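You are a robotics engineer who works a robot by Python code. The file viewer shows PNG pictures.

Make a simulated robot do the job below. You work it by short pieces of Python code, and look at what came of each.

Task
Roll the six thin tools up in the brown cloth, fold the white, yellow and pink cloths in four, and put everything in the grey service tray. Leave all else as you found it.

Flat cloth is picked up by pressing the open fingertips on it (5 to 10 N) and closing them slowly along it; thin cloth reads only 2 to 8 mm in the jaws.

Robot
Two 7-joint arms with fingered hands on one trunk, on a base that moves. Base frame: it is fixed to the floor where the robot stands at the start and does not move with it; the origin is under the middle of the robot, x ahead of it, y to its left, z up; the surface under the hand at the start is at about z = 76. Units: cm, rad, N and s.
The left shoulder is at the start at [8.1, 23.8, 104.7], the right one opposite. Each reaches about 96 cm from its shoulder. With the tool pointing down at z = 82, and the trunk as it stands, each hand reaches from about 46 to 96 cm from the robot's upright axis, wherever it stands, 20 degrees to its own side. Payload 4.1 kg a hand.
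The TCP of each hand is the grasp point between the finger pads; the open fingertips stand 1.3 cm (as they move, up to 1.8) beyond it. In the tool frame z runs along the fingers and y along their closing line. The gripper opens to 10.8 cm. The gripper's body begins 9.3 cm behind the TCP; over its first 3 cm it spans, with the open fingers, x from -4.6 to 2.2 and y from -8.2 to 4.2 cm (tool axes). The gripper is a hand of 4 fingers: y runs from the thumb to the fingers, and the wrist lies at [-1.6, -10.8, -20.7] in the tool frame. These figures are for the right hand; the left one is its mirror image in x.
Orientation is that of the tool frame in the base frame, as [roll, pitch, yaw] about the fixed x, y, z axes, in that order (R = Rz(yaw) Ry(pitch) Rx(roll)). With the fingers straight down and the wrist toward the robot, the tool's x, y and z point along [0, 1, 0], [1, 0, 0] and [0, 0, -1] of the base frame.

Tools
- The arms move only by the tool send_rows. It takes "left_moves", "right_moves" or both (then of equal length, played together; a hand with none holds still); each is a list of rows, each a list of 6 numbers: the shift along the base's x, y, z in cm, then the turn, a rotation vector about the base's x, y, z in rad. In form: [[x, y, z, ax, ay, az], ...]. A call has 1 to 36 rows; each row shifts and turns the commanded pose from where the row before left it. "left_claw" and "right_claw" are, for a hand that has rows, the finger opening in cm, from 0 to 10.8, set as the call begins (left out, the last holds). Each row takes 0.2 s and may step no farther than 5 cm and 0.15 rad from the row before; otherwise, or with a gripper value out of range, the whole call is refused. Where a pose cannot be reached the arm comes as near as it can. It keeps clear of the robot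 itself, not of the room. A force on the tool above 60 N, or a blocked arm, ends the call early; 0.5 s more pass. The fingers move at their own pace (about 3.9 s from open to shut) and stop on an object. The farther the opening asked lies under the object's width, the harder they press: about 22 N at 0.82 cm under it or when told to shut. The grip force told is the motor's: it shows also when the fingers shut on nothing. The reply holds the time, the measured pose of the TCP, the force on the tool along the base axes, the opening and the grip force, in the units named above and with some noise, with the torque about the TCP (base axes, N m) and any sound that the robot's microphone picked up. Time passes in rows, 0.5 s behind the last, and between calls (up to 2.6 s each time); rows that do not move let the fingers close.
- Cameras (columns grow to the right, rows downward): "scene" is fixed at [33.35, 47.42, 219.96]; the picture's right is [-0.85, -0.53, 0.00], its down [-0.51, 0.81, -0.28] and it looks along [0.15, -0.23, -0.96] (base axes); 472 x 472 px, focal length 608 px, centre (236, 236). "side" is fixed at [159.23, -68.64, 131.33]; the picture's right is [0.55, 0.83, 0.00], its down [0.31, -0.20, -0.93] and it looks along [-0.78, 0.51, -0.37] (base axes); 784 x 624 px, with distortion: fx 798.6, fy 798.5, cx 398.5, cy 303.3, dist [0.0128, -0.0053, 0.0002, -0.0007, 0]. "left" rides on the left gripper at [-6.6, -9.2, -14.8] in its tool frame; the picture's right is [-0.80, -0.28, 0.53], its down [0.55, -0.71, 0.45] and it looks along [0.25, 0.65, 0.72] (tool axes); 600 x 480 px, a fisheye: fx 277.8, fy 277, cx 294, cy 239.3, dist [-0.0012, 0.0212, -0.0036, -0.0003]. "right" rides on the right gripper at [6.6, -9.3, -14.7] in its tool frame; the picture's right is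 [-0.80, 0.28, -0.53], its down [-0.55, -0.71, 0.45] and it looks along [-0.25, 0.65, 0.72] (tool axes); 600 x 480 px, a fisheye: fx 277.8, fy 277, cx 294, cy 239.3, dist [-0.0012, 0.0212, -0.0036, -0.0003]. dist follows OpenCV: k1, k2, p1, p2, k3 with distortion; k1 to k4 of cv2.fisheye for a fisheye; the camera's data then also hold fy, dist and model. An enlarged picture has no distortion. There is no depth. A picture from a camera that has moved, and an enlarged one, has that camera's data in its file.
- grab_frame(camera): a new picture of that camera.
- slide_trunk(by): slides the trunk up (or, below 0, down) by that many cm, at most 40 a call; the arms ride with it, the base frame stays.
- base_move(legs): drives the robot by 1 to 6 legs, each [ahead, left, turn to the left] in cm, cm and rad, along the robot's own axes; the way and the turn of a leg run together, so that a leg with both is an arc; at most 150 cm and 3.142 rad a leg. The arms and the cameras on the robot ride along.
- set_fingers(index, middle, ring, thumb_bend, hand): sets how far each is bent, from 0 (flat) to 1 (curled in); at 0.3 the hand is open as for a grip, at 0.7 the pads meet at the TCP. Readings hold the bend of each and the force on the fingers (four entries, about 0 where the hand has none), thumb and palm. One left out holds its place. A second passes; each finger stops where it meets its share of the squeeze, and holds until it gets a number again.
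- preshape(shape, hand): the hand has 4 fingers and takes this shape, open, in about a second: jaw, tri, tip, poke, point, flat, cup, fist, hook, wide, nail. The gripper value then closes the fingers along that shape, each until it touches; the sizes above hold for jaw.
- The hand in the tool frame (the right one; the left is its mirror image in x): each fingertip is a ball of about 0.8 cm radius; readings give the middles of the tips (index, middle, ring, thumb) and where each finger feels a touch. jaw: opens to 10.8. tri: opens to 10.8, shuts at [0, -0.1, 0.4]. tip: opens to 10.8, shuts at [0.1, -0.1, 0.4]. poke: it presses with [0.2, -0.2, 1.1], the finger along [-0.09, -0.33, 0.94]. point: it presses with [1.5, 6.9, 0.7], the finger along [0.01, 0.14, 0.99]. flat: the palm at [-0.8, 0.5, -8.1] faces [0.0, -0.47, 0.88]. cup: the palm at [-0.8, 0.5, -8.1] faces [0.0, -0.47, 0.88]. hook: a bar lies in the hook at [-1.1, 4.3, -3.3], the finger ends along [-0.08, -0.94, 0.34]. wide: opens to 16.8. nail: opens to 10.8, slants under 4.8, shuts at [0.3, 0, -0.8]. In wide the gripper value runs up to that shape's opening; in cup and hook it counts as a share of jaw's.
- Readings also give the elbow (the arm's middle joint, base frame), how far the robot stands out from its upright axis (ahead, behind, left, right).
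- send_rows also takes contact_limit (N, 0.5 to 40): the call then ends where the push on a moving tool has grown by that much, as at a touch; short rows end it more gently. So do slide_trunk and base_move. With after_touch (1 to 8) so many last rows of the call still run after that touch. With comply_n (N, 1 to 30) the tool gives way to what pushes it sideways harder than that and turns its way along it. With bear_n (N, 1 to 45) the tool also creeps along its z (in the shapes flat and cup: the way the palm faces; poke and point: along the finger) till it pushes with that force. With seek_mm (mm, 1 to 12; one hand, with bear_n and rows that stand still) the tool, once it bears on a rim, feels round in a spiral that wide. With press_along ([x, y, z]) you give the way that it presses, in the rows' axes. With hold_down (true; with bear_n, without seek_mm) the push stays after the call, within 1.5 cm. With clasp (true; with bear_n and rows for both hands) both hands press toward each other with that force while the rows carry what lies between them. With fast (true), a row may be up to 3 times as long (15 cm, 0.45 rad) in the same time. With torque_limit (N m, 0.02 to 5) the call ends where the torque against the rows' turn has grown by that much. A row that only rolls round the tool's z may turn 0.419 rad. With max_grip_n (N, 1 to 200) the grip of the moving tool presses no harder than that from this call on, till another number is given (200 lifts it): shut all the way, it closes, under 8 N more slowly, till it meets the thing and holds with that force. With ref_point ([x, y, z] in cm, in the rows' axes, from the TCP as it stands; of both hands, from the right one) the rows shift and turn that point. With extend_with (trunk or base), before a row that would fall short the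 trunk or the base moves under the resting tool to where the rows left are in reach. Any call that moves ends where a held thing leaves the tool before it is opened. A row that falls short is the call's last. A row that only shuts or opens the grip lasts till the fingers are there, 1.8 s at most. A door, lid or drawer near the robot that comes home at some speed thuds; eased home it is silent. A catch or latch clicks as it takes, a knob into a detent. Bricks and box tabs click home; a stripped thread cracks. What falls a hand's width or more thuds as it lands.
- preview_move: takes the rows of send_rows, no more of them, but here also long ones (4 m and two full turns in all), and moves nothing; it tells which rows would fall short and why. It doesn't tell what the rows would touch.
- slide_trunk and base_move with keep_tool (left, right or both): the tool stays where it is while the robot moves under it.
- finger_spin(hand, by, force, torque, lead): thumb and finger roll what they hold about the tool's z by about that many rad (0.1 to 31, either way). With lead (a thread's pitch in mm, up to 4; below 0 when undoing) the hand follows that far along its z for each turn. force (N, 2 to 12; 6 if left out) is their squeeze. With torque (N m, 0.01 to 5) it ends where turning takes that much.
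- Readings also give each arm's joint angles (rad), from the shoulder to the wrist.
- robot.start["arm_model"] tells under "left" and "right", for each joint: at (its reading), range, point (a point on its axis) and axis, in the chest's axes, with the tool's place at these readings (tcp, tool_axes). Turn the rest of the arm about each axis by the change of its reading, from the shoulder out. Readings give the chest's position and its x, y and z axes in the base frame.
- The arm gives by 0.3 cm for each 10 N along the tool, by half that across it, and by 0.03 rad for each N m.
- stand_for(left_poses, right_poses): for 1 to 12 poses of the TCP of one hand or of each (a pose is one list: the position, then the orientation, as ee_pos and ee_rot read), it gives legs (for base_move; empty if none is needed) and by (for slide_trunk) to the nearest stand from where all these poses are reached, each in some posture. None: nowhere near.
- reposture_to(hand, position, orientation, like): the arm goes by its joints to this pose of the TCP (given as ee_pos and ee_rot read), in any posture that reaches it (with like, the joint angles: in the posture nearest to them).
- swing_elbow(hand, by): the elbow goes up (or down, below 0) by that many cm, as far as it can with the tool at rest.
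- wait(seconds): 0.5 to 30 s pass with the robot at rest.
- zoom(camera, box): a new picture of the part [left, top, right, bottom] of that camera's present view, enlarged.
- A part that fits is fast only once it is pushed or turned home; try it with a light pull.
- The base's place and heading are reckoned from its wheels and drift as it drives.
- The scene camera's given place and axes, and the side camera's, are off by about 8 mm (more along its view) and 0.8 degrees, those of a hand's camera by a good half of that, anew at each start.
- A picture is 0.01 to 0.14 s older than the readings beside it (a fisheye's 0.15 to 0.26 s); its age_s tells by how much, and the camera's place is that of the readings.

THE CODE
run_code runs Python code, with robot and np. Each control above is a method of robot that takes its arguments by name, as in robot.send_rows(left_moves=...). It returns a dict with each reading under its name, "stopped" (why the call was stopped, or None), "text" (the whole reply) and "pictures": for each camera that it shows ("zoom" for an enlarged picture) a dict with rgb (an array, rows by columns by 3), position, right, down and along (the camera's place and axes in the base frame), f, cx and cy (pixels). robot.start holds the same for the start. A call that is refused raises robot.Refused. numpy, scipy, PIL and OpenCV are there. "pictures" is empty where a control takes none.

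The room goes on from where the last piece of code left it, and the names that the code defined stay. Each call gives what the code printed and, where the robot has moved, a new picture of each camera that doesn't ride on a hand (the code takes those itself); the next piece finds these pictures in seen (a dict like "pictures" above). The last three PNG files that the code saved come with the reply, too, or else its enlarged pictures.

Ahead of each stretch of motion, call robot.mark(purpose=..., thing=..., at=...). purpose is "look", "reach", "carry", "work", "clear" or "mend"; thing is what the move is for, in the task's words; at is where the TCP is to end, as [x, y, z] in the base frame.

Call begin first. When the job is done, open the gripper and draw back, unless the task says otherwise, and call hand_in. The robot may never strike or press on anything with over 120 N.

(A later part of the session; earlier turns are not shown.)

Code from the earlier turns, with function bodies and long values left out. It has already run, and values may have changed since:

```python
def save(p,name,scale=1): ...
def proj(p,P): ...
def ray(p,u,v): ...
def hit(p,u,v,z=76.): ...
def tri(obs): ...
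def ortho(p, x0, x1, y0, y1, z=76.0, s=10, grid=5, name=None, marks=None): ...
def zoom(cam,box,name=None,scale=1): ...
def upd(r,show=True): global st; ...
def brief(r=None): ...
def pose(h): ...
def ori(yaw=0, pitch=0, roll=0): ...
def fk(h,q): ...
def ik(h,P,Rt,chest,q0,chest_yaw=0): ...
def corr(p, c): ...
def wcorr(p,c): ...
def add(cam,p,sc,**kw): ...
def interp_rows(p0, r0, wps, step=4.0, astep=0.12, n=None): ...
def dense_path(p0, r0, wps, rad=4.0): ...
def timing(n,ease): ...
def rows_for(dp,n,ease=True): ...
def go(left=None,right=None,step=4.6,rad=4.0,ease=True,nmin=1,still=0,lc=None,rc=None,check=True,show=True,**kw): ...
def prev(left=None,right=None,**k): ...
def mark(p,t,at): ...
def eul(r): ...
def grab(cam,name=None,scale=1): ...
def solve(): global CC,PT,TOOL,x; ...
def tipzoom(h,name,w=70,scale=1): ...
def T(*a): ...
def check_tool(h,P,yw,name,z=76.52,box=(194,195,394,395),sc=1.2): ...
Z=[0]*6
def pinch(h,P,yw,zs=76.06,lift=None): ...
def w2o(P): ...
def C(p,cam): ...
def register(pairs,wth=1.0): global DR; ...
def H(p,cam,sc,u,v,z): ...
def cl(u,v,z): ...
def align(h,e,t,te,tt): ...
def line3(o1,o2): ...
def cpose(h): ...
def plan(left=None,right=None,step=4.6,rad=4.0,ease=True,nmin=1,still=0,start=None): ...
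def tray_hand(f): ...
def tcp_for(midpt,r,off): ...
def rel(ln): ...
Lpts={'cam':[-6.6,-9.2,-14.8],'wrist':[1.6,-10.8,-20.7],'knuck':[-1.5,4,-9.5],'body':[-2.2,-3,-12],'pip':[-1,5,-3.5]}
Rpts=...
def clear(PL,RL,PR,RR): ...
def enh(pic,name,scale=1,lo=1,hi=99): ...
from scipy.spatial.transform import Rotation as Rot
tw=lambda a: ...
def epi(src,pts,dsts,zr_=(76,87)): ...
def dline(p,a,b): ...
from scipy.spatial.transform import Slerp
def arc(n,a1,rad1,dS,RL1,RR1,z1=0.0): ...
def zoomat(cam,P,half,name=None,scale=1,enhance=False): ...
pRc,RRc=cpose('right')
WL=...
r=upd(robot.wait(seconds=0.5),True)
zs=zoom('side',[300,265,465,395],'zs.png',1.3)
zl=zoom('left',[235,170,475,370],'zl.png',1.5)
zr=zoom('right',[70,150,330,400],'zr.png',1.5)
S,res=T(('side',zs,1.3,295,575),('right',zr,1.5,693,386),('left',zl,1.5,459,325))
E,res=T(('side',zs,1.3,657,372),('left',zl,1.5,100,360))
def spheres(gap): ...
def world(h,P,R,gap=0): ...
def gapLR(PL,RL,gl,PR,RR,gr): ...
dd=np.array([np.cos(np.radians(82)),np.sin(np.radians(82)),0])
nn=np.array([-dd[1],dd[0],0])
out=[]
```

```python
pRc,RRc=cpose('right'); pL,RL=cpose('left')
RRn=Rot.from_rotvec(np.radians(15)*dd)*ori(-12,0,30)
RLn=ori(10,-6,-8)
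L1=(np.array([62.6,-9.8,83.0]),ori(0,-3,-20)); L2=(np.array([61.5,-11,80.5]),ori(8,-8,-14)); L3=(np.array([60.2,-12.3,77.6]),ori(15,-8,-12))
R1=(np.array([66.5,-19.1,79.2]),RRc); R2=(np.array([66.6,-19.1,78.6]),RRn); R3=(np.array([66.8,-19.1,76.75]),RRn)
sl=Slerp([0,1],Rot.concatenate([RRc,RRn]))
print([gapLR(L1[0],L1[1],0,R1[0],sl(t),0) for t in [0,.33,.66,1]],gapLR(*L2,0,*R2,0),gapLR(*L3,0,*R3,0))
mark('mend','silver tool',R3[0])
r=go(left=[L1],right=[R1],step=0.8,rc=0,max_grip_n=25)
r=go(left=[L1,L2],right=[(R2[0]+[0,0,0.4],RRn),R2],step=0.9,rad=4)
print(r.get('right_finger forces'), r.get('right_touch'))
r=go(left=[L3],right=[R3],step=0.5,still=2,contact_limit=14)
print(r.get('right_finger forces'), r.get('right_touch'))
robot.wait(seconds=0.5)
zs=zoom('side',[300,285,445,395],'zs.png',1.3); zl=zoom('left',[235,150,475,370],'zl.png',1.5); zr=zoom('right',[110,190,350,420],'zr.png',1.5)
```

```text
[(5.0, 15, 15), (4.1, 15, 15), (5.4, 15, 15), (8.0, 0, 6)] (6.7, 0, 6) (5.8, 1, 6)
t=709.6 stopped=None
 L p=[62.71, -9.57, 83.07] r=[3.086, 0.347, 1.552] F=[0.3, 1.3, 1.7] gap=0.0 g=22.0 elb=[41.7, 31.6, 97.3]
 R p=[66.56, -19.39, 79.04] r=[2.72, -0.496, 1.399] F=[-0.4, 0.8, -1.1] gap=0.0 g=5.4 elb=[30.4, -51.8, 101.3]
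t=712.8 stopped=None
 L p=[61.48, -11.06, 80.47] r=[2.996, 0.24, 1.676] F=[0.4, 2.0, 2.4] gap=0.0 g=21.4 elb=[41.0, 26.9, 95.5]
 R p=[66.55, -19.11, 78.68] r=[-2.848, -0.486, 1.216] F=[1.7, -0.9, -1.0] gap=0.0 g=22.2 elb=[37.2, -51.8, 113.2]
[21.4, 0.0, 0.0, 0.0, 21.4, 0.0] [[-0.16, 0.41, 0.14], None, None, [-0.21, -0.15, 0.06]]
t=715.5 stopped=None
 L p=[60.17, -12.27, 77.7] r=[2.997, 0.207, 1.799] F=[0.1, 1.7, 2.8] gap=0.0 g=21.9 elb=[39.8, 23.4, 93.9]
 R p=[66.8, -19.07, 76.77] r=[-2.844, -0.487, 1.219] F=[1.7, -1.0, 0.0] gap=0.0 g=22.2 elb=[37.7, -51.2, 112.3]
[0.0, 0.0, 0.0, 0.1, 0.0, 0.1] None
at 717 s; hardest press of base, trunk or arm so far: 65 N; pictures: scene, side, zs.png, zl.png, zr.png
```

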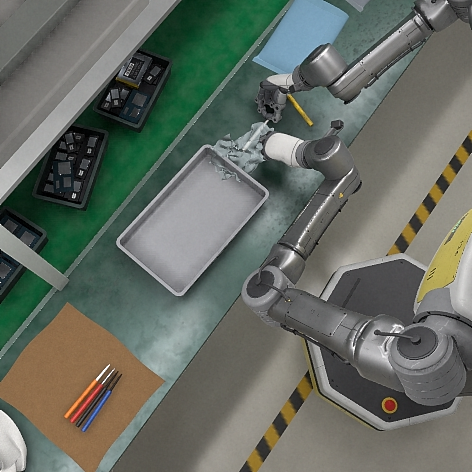

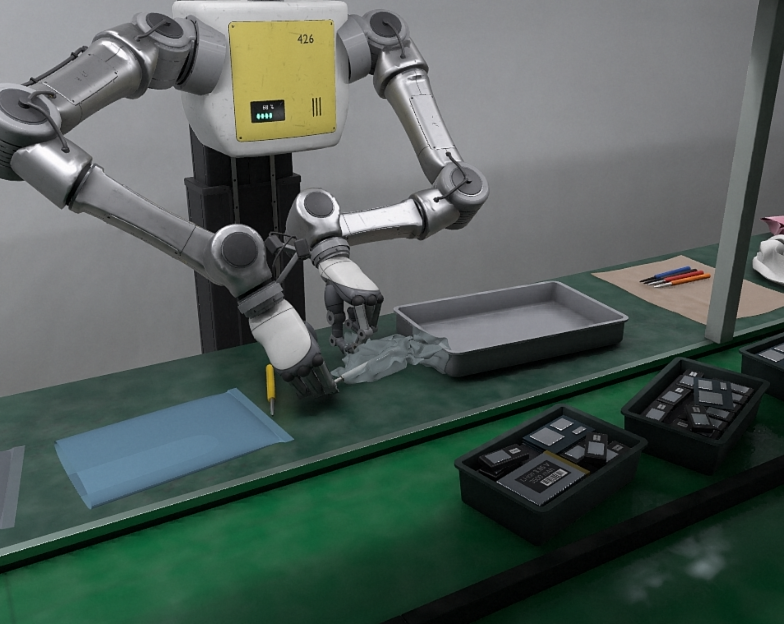

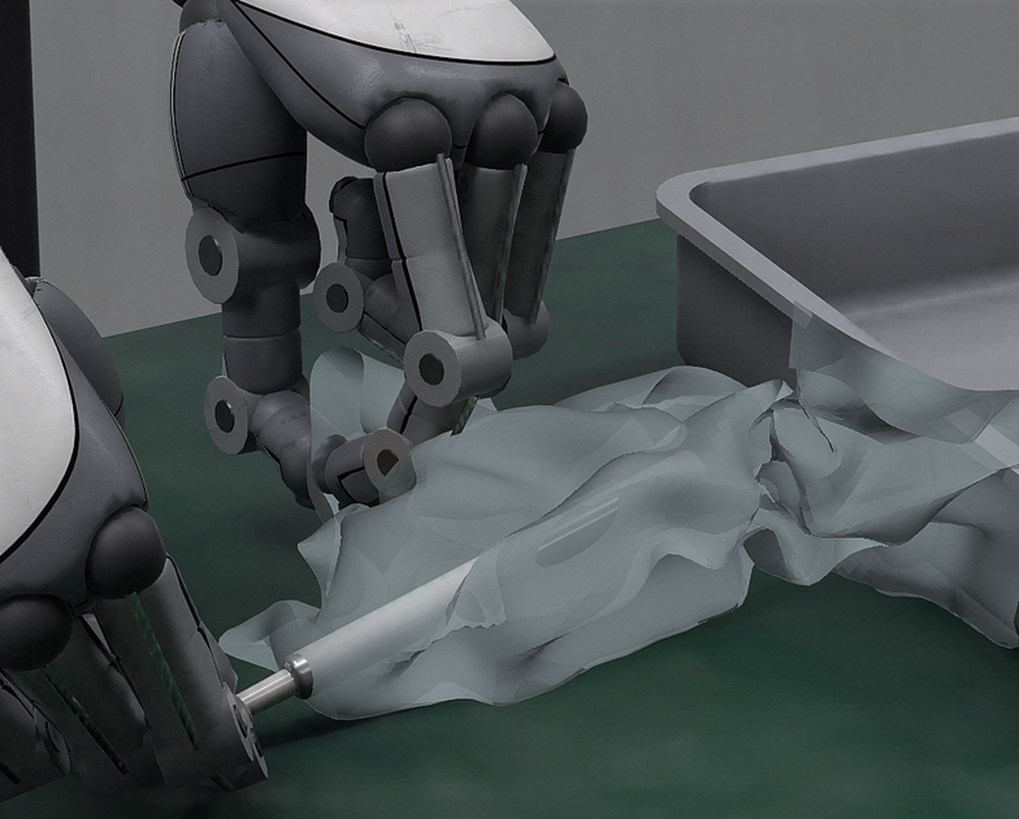

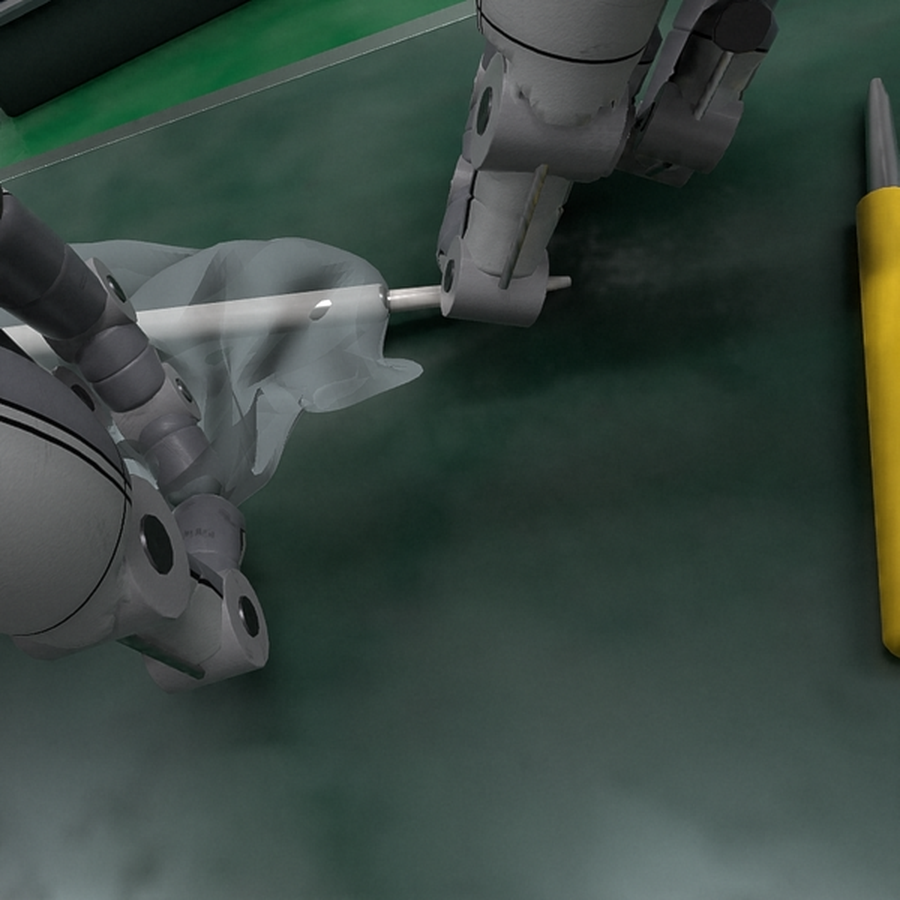

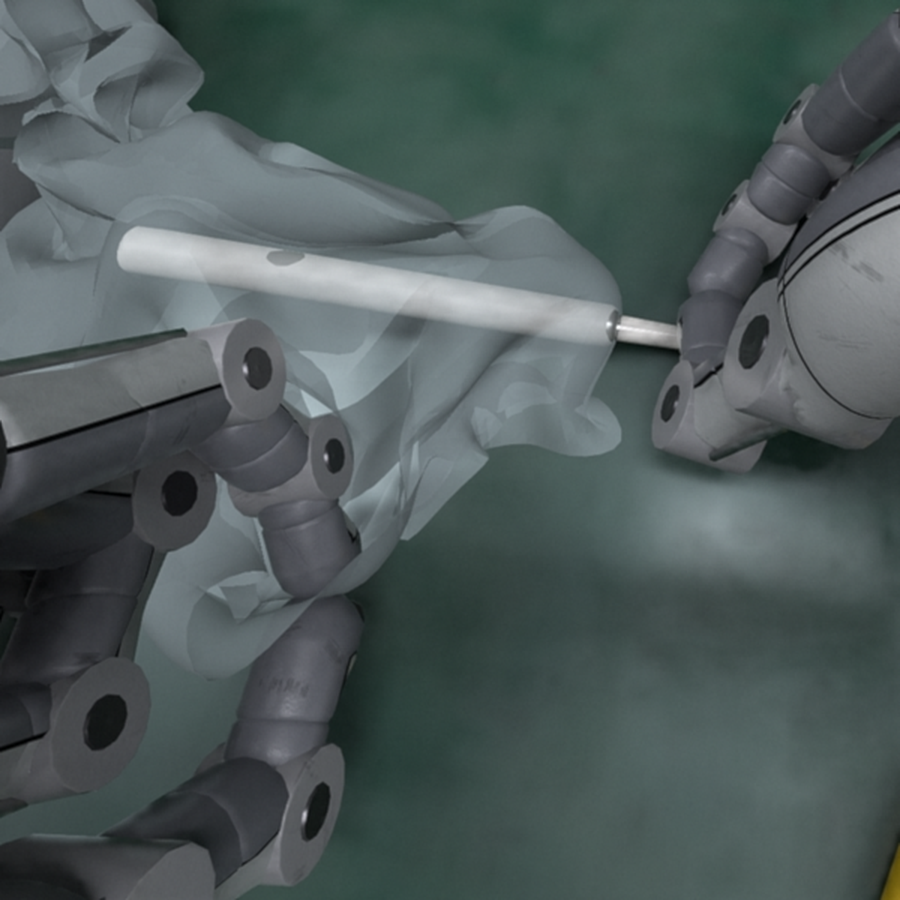

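```python
S,res=T(('side',zs,1.3,300,676),('right',zr,1.5,616,326),('left',zl,1.5,388,299)); print(S,res)
E,res=T(('side',zs,1.3,700,462),('right',zr,1.5,122,248)); print(E,res)
Tp=H(zl,'left',1.5,570,283,76.18); print('tip',Tp,np.linalg.norm(Tp-S))
Lb,res=T(('side',zs,1.3,220,640),('right',zr,1.5,620,440),('left',zl,1.5,422,370)); print('lobe',Lb,res)
print('lip',T(('right',zr,1.5,487,450),('left',zl,1.5,303,408)))
dd=(E-S)/np.linalg.norm(E-S); az=np.degrees(np.arctan2(dd[1],dd[0])); print(dd,az)
dh_=np.array([dd[0],dd[1],0]); dh_/=np.linalg.norm(dh_); nn=np.array([-dh_[1],dh_[0],0])
Pp=S-2.5*dd; print('pinch pt',Pp)
out=[]
for rr_ in [20,26]:
  for tw_ in [0,6]:
    RRn=Rot.from_rotvec(np.radians(tw_)*dh_)*ori(az-90-4,0,rr_); PR=Pp-RRn.apply([0.3,-0.15,-0.35])
    b,rb=world('right',PR,RRn,0)
    for yw in range(-40,41,10):
      for pt in [-12,-6,0,6]:
        for rl in [-25,-18,-12,-6]:
            RLn=ori(yw,pt,rl); idx=S+1.75*nn+0.7*dh_; idx[2]=77.0
            PLn=idx-RLn.apply([-0.35,1.6,-0.75])
            a,ra=world('left',PLn,RLn,2.2)
            low=(a[:,2]-ra)[[1,2,6,9,10]].min()-76.06
            dh=min(dline(a[k],S,E)-ra[k]-0.45 for k in [1,2,9,10])
            g=min(gapLR(PLn,RLn,2.2,PR,RRn,0),gapLR(PLn,RLn,0,PR,RRn,0))
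            if low>-0.1 and dh>-1.2 and abs(a[5,2]-a[0,2])<0.8: out.append((g,rr_,tw_,yw,pt,rl,float(round(low,1)),float(round(dh,1))))
for x in sorted(out,key=lambda x:-(min(x[0][0],1.6)+x[-1]))[:20]: print(x)
```

```text
[ 66.52 -16.88  77.26] [0.22 0.11 0.17]
[66.4  -6.62 79.68] [0.01 0.01]
tip [ 66.40565341 -21.3915896   76.18      ] 4.640465043908027
lobe [ 63.96 -17.35  77.15] [0.16 0.07 0.11]
lip (array([ 63.37, -14.62,  77.55]), array([0., 0.]))
[-0.0113828   0.97322956  0.22955317] 90.67009552222449
pinch pt [ 66.548457   -19.3130739   76.68611707]
((1.7, 1, 5), 26, 6, 0, -6, -6, 0.2, -0.8)
((1.6, 1, 0), 20, 0, -10, -6, -25, 0.0, -0.9)
((1.6, 15, 15), 20, 0, 0, -6, -25, 0.0, -0.9)
((1.6, 1, 5), 20, 6, -10, -6, -25, 0.0, -0.9)
((1.8, 0, 5), 20, 6, 0, -6, -25, 0.0, -0.9)
((1.8, 0, 5), 20, 6, 10, -6, -18, 0.1, -0.9)
((1.6, 1, 0), 26, 0, -10, -6, -25, 0.0, -0.9)
((1.9, 0, 5), 26, 0, 0, -6, -25, 0.0, -0.9)
((1.7, 1, 0), 26, 6, -10, -6, -25, 0.0, -0.9)
((1.9, 0, 5), 26, 6, 0, -6, -25, 0.0, -0.9)
((1.9, 0, 5), 26, 6, 10, -6, -18, 0.1, -0.9)
((1.8, 1, 5), 26, 6, 10, -6, -12, 0.2, -0.9)
((1.7, 0, 6), 26, 6, 20, -6, -18, 0.1, -0.9)
((1.8, 1, 5), 20, 6, 0, -6, -18, 0.1, -1.0)
((1.7, 1, 5), 20, 6, 0, -6, -12, 0.2, -1.0)
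((1.8, 0, 5), 20, 6, 10, -6, -25, 0.0, -1.0)
((1.7, 0, 6), 20, 6, 20, -6, -25, 0.0, -1.0)
((1.8, 1, 5), 26, 6, 0, -6, -18, 0.1, -1.0)
((1.7, 1, 5), 26, 6, 0, -6, -12, 0.2, -1.0)
((1.9, 0, 5), 26, 6, 10, -6, -25, 0.0, -1.0)
at 717 s; hardest press of base, trunk or arm so far: 65 N; pictures: none, as the robot has not moved
```

```python
for (u_,v_) in [(610,290),(560,225),(525,207),(450,222),(370,180),(290,145),(200,115)]:
    print([H(zr,'right',1.5,u_,v_,z).round(1) for z in (76.5,77.5,78.5)])
for (u_,v_) in [(345,718),(440,700),(500,703),(600,668),(740,605)]:
    print('side',[H(zs,'side',1.3,u_,v_,z).round(1) for z in (76.3,77,77.7)])
pL,RL=cpose('left'); pRc,RRc=cpose('right')
RLf=ori(-90,0,0); PLf=np.array([68.0,-13.2,76.9])
RRw=ori(-3,0,28); PRw=np.array([66.3,-25,81.5])
WL=[(pL+[0,0.5,5],RL),(np.array([65,-10,85.]),ori(-45,0,-5)),(PLf+[0,0,5],RLf),(PLf,RLf)]
WR=[(pRc+[0,-1,2.5],RRc),(PRw,RRw),(PRw,RRw),(PRw,RRw)]
print([gapLR(*a,3.5,*b,2) for a,b in zip(WL,WR)])
prev(left=WL,right=WR)
```

```text
[array([ 67.5, -16.5,  76.5]), array([ 67.2, -16.7,  77.5]), array([ 66.9, -16.8,  78.5])]
[array([ 69.1, -14.9,  76.5]), array([ 68.7, -15.2,  77.5]), array([ 68.3, -15.4,  78.5])]
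[array([ 69.6, -13.9,  76.5]), array([ 69.1, -14.2,  77.5]), array([ 68.7, -14.5,  78.5])]
[array([ 68.9, -12.1,  76.5]), array([ 68.5, -12.5,  77.5]), array([ 68.1, -12.9,  78.5])]
[array([69.9, -9.6, 76.5]), array([ 69.5, -10.2,  77.5]), array([ 69. , -10.7,  78.5])]
[array([70.8, -7.1, 76.5]), array([70.3, -7.8, 77.5]), array([69.8, -8.5, 78.5])]
[array([71.5, -4.3, 76.5]), array([70.9, -5.1, 77.5]), array([70.4, -6. , 78.5])]
side [array([ 67.1, -15.9,  76.3]), array([ 68.3, -16.5,  77. ]), array([ 69.4, -17.2,  77.7])]
side [array([ 67.4, -13.8,  76.3]), array([ 68.6, -14.5,  77. ]), array([ 69.8, -15.1,  77.7])]
side [array([ 68.2, -12.8,  76.3]), array([ 69.4, -13.5,  77. ]), array([ 70.5, -14.2,  77.7])]
side [array([ 68. , -10.1,  76.3]), array([ 69.1, -10.9,  77. ]), array([ 70.3, -11.6,  77.7])]
side [array([67. , -5.9, 76.3]), array([68.2, -6.7, 77. ]), array([69.4, -7.5, 77.7])]
[(7.2, 0, 6), (11.0, 1, 0), (6.0, 2, 0), (5.3, 2, 0)]
every row is in reach
left fingertips at the last pose, as now bent (base frame): [[67.6, -14.4, 77.6], [68.9, -13.0, 83.2], [70.7, -12.7, 83.9], [67.7, -12.9, 77.6]]
right fingertips at the last pose, as now bent (base frame): [[67.0, -25.0, 82.2], [65.7, -28.5, 86.1], [65.4, -30.4, 86.0], [65.7, -25.2, 82.4]]
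at 720 s; hardest press of base, trunk or arm so far: 65 N; pictures: scene, side
```

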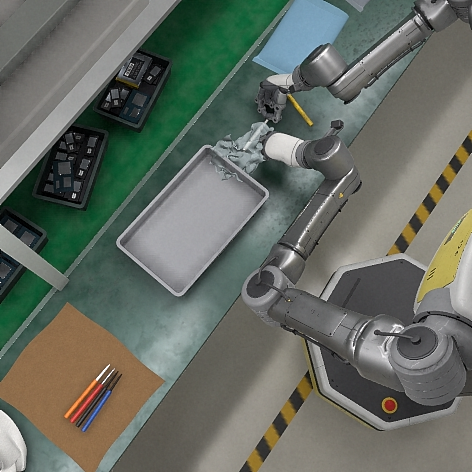

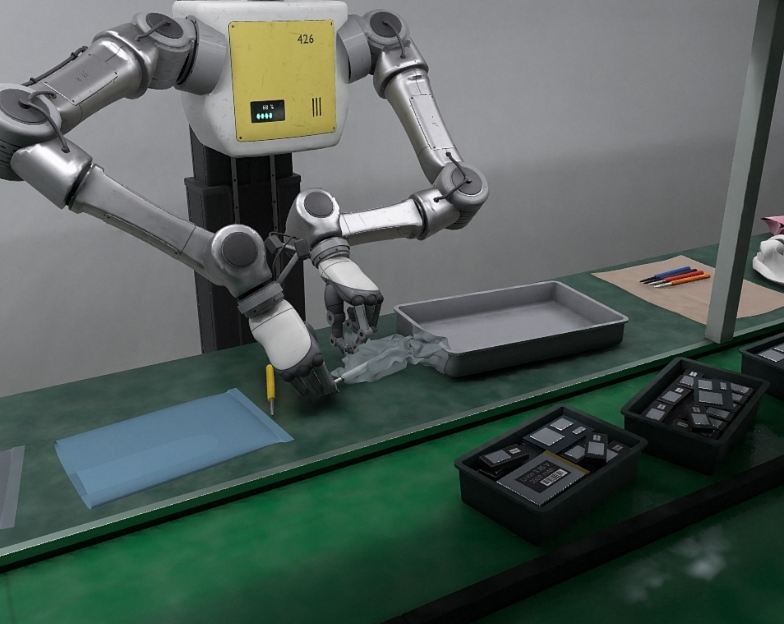

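```python
PLf=np.array([68.4,-13.3,76.9])
WL=[(pL,RL),(pL+[-0.3,0,4.5],RL),(np.array([65,-11,85.]),ori(-45,0,-5)),(PLf+[0,0,4],RLf)]
WR=[(pRc+[0,-0.3,1.2],RRc),(pRc+[0,-2.5,3.5],RRc),(PRw,RRw),(PRw,RRw)]
mark('mend','grey sleeve',PLf)
r=go(left=WL[:1],right=WR[:1],step=0.5,lc=3.2,rc=1.9,nmin=3)
r=go(left=WL[1:],right=WR[1:],step=2.0,rad=5,still=1)
robot.wait(seconds=0.5)
zs=zoom('side',[310,285,445,395],'zs.png',1.3); zl=zoom('left',[215,190,435,410],'zl.png',1.5); zr=zoom('right',[70,220,290,420],'zr.png',1.5)
```

```text
t=720.8 stopped=None
 L p=[60.16, -12.29, 77.69] r=[2.997, 0.207, 1.799] F=[-0.8, 0.6, 2.5] gap=3.67 g=0.1 elb=[39.8, 23.4, 93.9]
 R p=[66.73, -19.36, 77.89] r=[-2.845, -0.486, 1.219] F=[0.8, -0.7, -2.9] gap=2.33 g=0.1 elb=[37.5, -51.6, 113.2]
t=728.0 stopped=None
 L p=[68.44, -13.41, 80.85] r=[3.138, 0.007, 0.005] F=[-0.6, 0.9, 1.2] gap=3.12 g=0.0 elb=[49.1, 23.8, 110.7]
 R p=[66.34, -25.04, 81.55] r=[3.14, -0.483, 1.525] F=[0.5, -0.4, -1.3] gap=2.29 g=0.0 elb=[31.5, -56.0, 113.5]
at 729 s; hardest press of base, trunk or arm so far: 65 N; pictures: scene, side, zs.png, zl.png, zr.png
```

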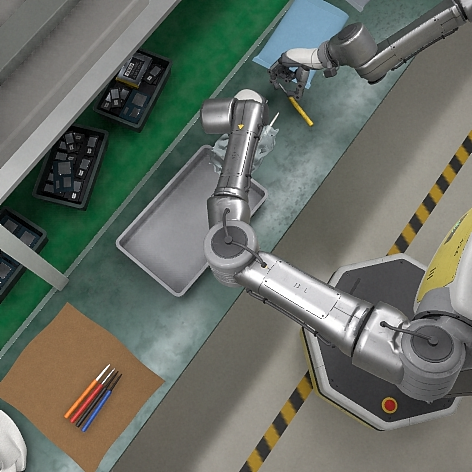

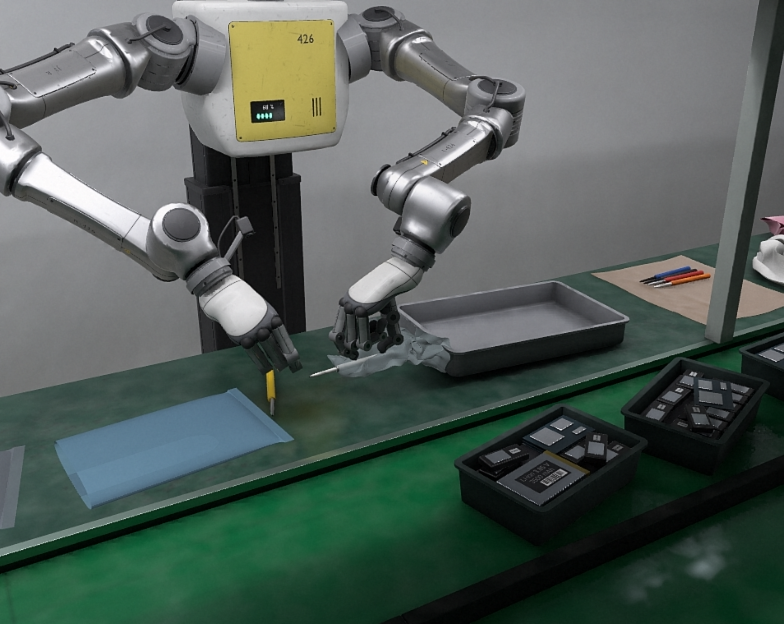

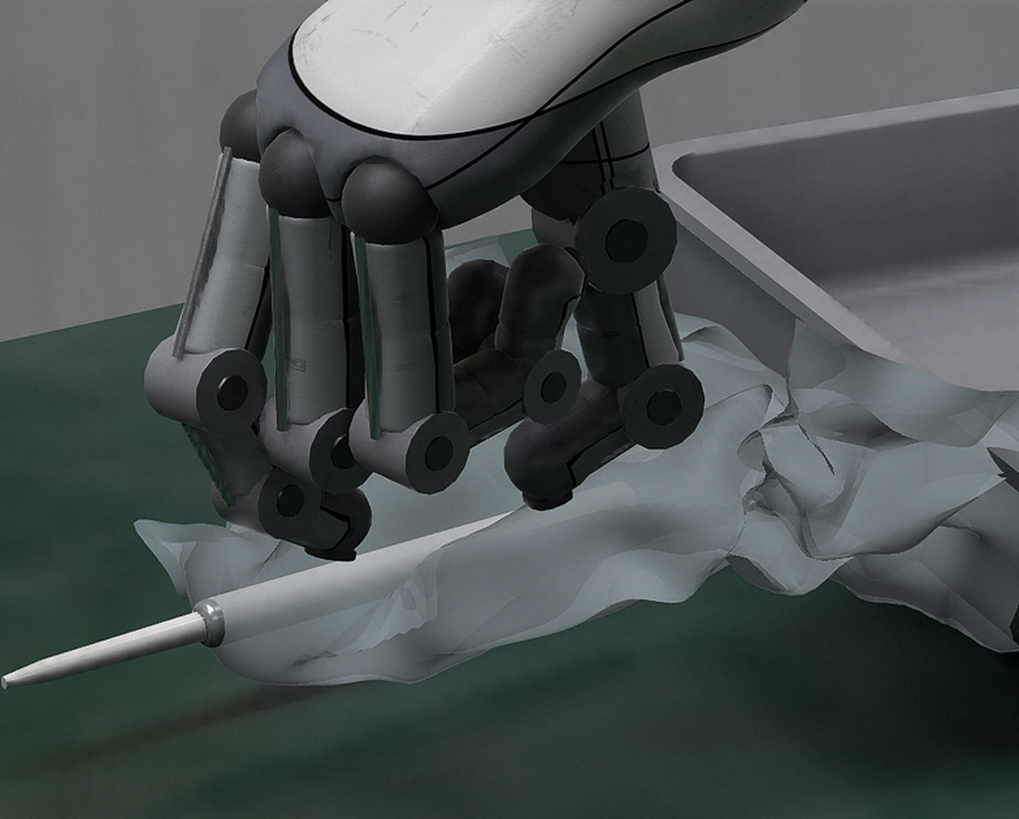

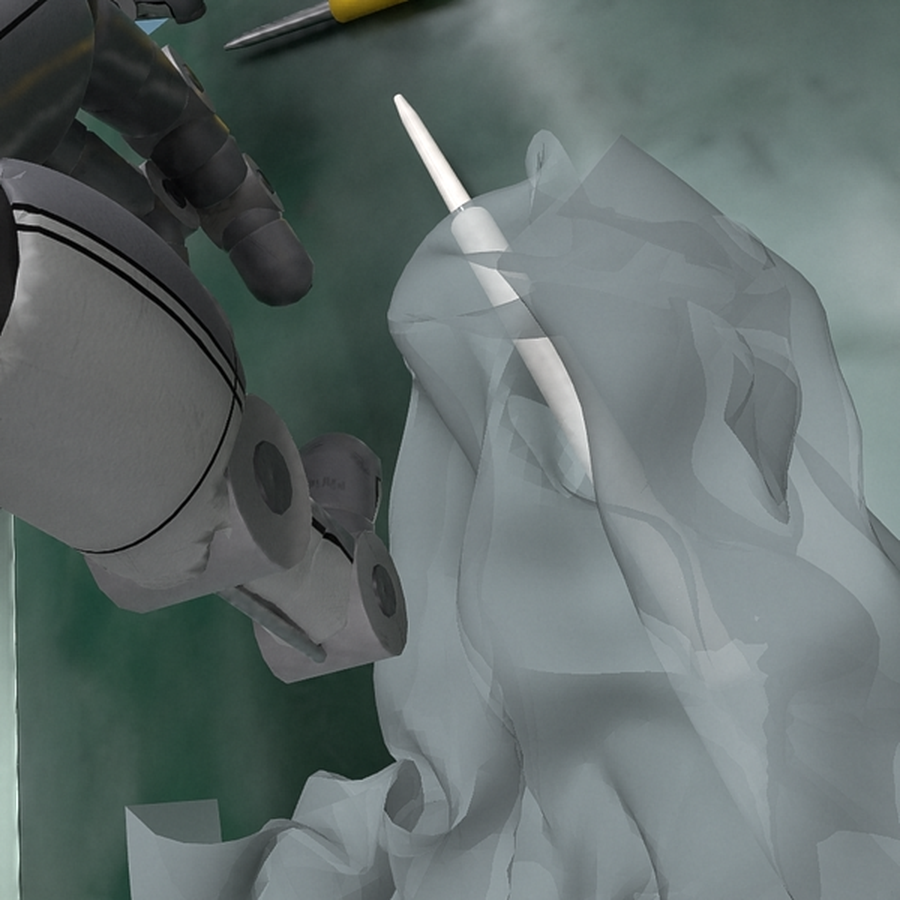

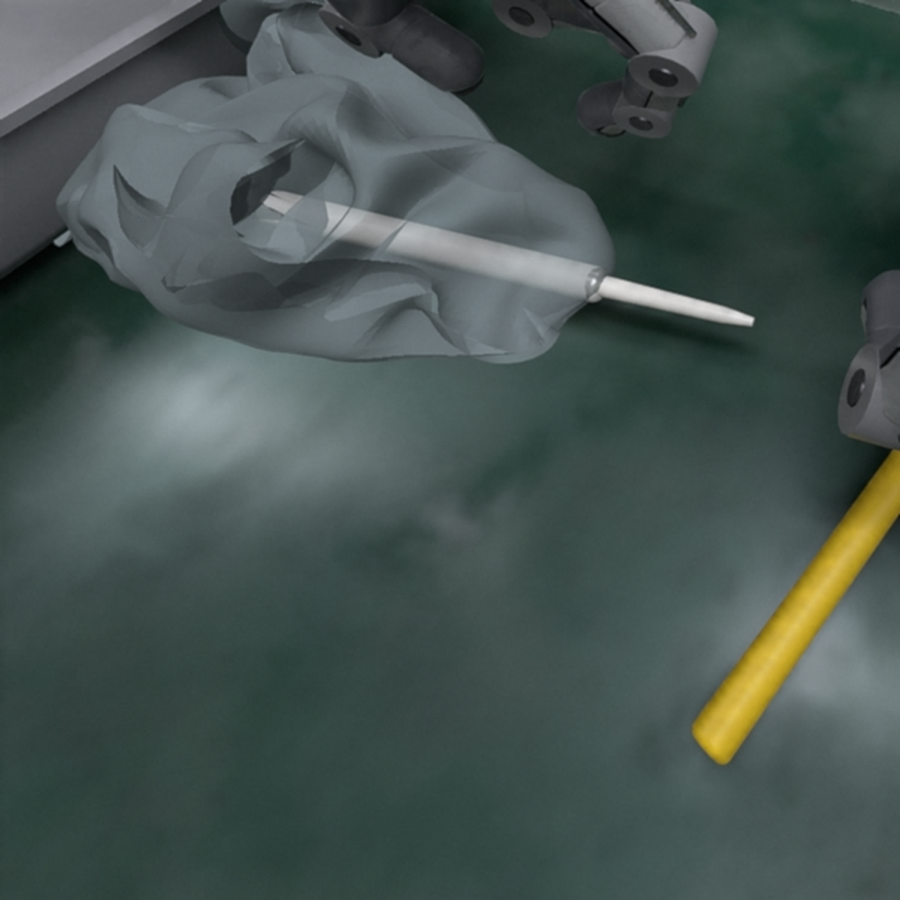

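```python
S,res=T(('side',zs,1.3,207,624),('right',zr,1.5,598,286),('left',zl,1.5,466,213)); print(S,res)
Tp,res=T(('side',zs,1.3,4,682),('right',zr,1.5,752,321),('left',zl,1.5,398,95)); print(Tp,res)
dd=(S-Tp)/np.linalg.norm(S-Tp); E=S+10.45*dd; print(dd,E,np.degrees(np.arctan2(dd[1],dd[0])))
epi(('left',zl,1.5),[(420,250),(388,315),(413,378),(392,520)],[('right',zr,1.5,'a.png'),('side',zs,1.3,'b.png')],zr_=(76,80))
```

```text
[ 64.69 -16.68  78.01] [0.07 0.04 0.07]
[ 64.9  -21.25  77.99] [0.02 0.04 0.03]
[-0.04590298  0.99893634  0.00437171] [64.21031383 -6.24111528 78.0556844 ] 92.6309968301968
at 729 s; hardest press of base, trunk or arm so far: 65 N; pictures: a.png, b.png
```

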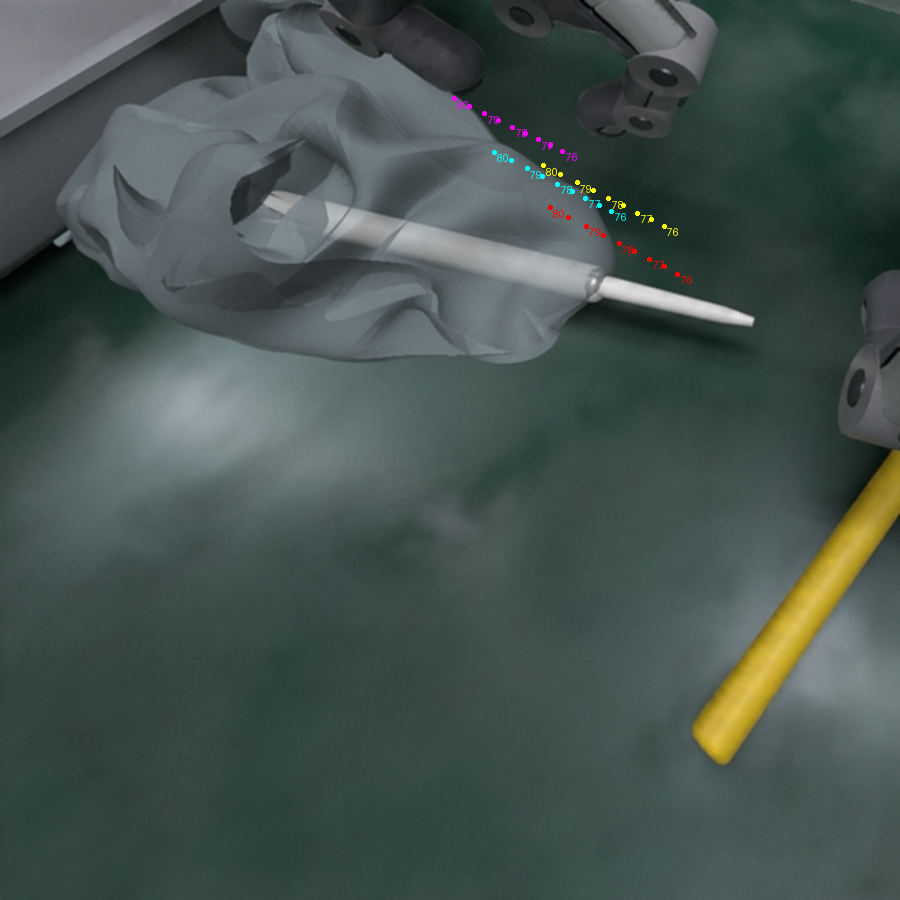

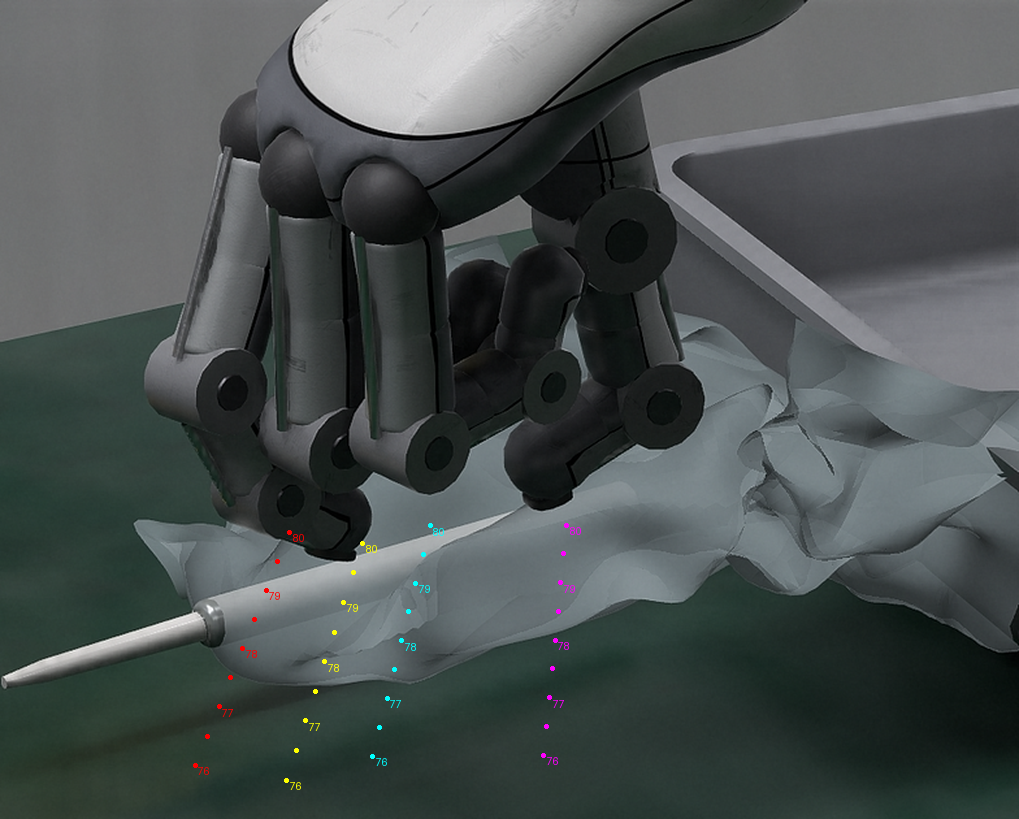

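```python
PLf=np.array([66.4,-13.2,77.0])
mark('mend','grey sleeve',PLf)
r=go(left=[(PLf+[0,0,3.4],RLf),(PLf,RLf)],step=0.8)
r=upd(robot.send_rows(left_moves=[Z]*4,bear_n=7),True)
zr0=zoom('right',[70,220,290,420],'a.png',1.3)
r=upd(robot.send_rows(left_moves=[Z]*7,left_claw=0,max_grip_n=25,bear_n=6),True)
print(r.get('left_finger forces'))
robot.wait(seconds=0.5)
zl=zoom('left',[215,190,435,410],'zl.png',1.5); zr=zoom('right',[70,220,290,420],'zr.png',1.5)
```

```text
t=730.7 stopped=None
 L p=[66.47, -13.15, 77.17] r=[-3.138, -0.004, 0.002] F=[-1.0, 0.6, 4.5] gap=3.17 g=0.1 elb=[48.6, 24.4, 108.9]
 R p=[66.32, -25.04, 81.54] r=[3.14, -0.485, 1.525] F=[0.3, -0.7, -1.3] gap=2.29 g=0.0 elb=[31.5, -56.0, 113.5]
t=732.0 stopped=None
 L p=[66.46, -13.17, 76.99] r=[-3.138, -0.004, 0.002] F=[-0.4, 0.1, 5.8] gap=3.4 g=6.8 elb=[48.6, 24.3, 108.8]
 R p=[66.33, -25.04, 81.55] r=[3.14, -0.485, 1.525] F=[0.3, -0.7, -1.3] gap=2.29 g=0.0 elb=[31.5, -56.0, 113.5]
t=735.5 stopped=None
 L p=[66.43, -13.21, 76.55] r=[-3.142, -0.004, 0.002] F=[0.5, 0.6, 6.2] gap=0.31 g=22.2 elb=[48.4, 24.2, 108.4]
 R p=[66.32, -25.04, 81.55] r=[3.14, -0.485, 1.525] F=[0.4, -0.6, -1.2] gap=2.29 g=0.0 elb=[31.5, -56.0, 113.5]
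[0.0, 0.1, 0.0, 0.0, 0.0, 0.1]
at 737 s; hardest press of base, trunk or arm so far: 65 N; pictures: scene, side, a.png, zl.png, zr.png
```

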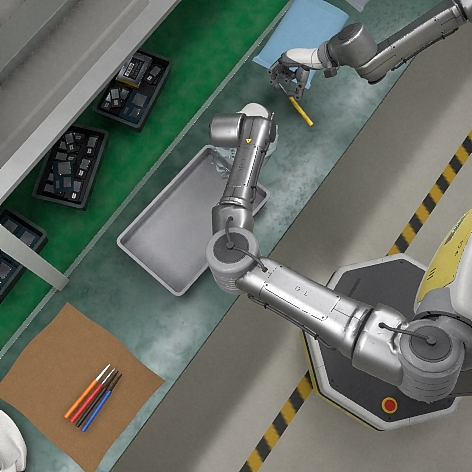

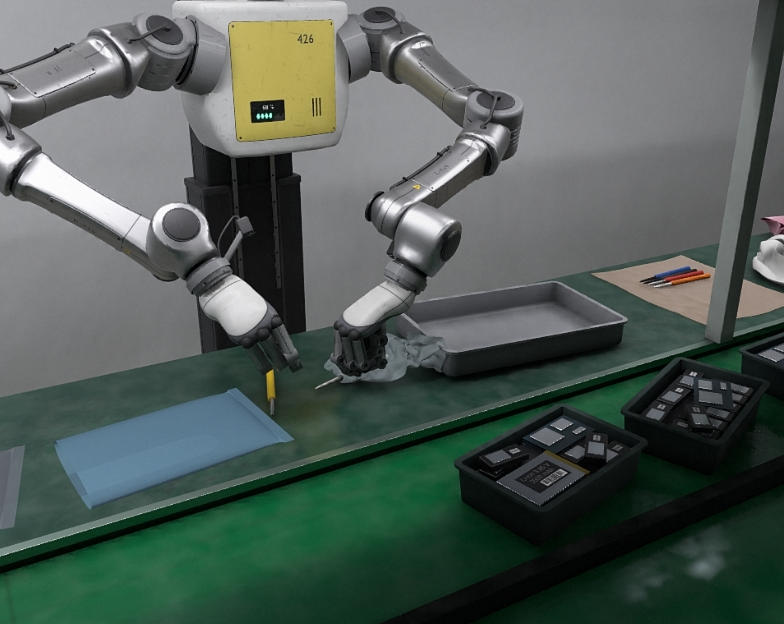

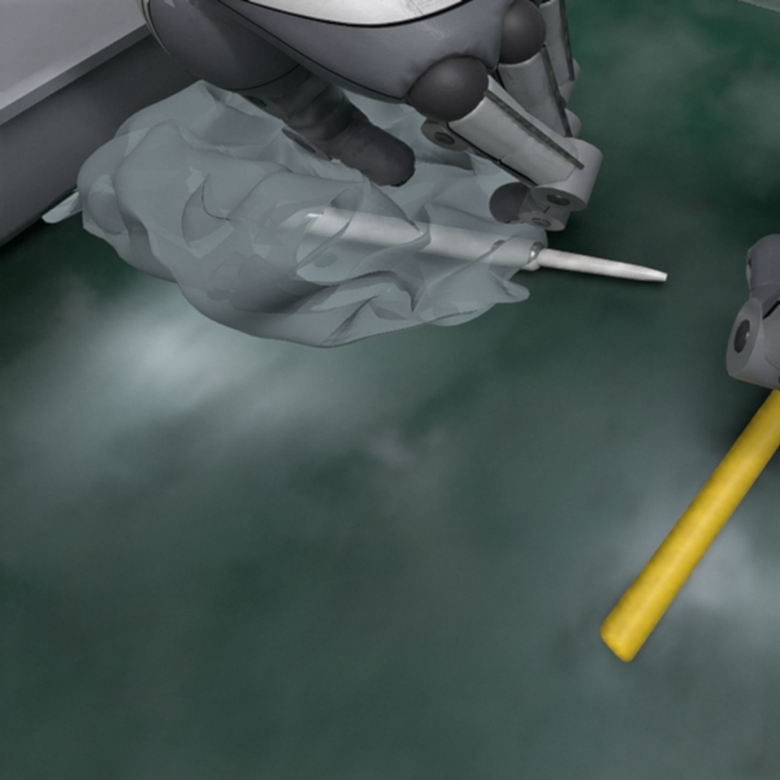

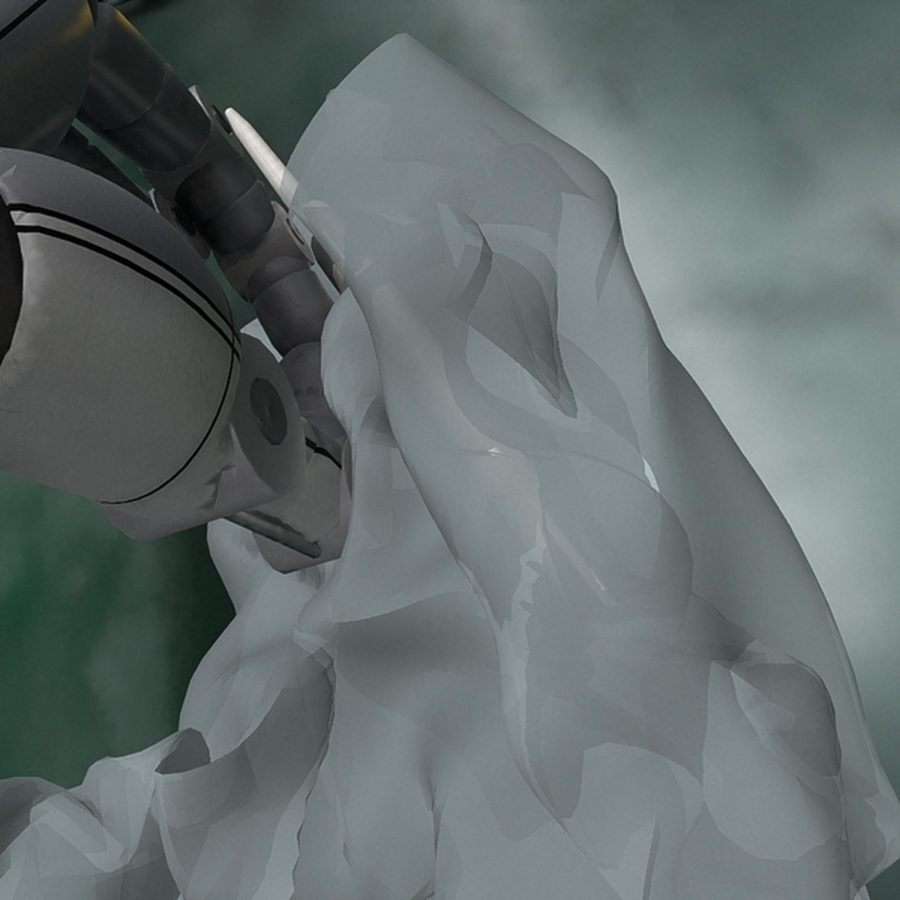

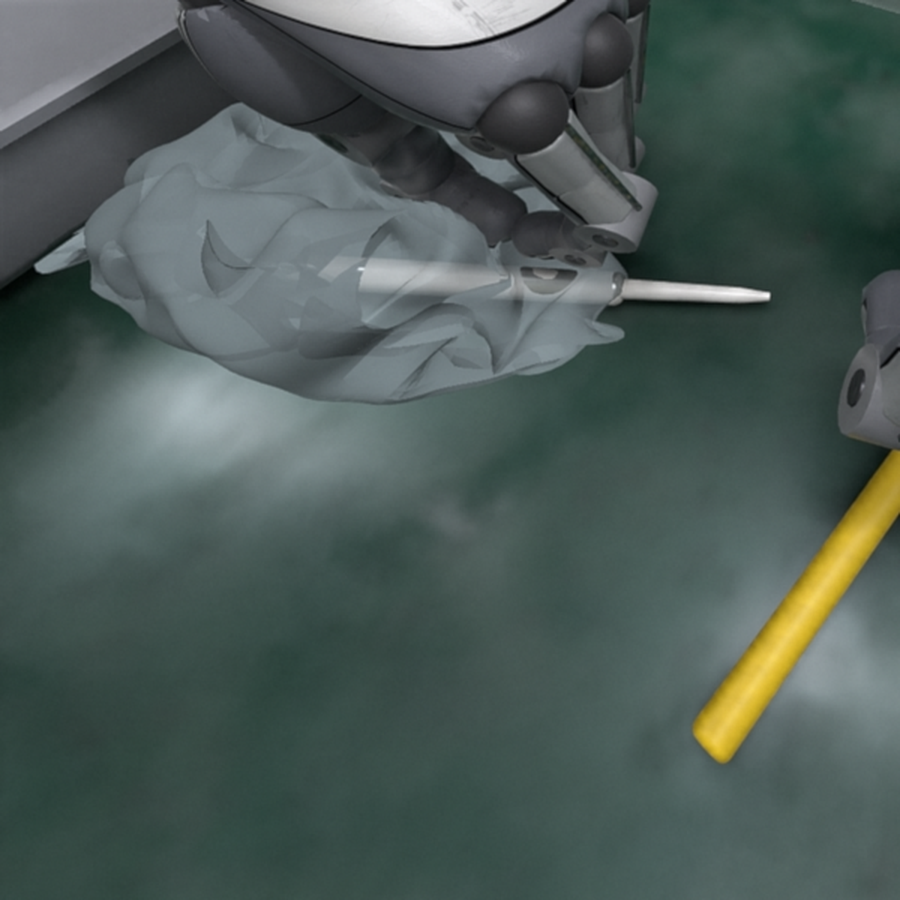

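```python
pL,RL=pose('left')
RL2=ori(-88,-22,0); PL2=pL+[0.3,0.2,0.75]
RRn=ori(6,0,24); PRn=np.array([65.4,-19.3,79.3])
print(gapLR(PL2,RL2,0,PRn,RRn,2),gapLR(PL2,RL2,0,PRn+[0,0.8,-2.9],RRn,2))
a,ra=world('left',PL2,RL2,0); print((a[:,2]-ra).round(1))
mark('mend','silver tool',PRn)
r=go(left=[(PL2,RL2)],right=[(PRn,RRn)],step=1.2,rad=4,rc=1.7,still=1)
robot.wait(seconds=0.5)
zs=zoom('side',[300,315,415,405],'zs.png',1.3); zr=zoom('right',[150,230,350,430],'zr.png',1.5)
```

```text
(2.5, 9, 1) (2.3, 10, 2)
[77.3 78.6 81.2 83.6 85.5 76.9 76.7 79.5 82.3 80.1 80.1 85.  84.5 86.2
 87.4 85.4 88.5]
t=739.0 stopped=None
 L p=[66.68, -12.98, 77.48] r=[2.759, 0.0, 0.03] F=[-1.0, 0.3, 2.2] gap=0.1 g=21.9 elb=[45.3, 29.6, 102.3]
 R p=[65.42, -19.36, 79.27] r=[-3.138, -0.421, 1.672] F=[0.9, -2.0, -1.5] gap=1.83 g=0.0 elb=[35.2, -53.3, 112.6]
at 740 s; hardest press of base, trunk or arm so far: 65 N; pictures: scene, side, zs.png, zr.png
```

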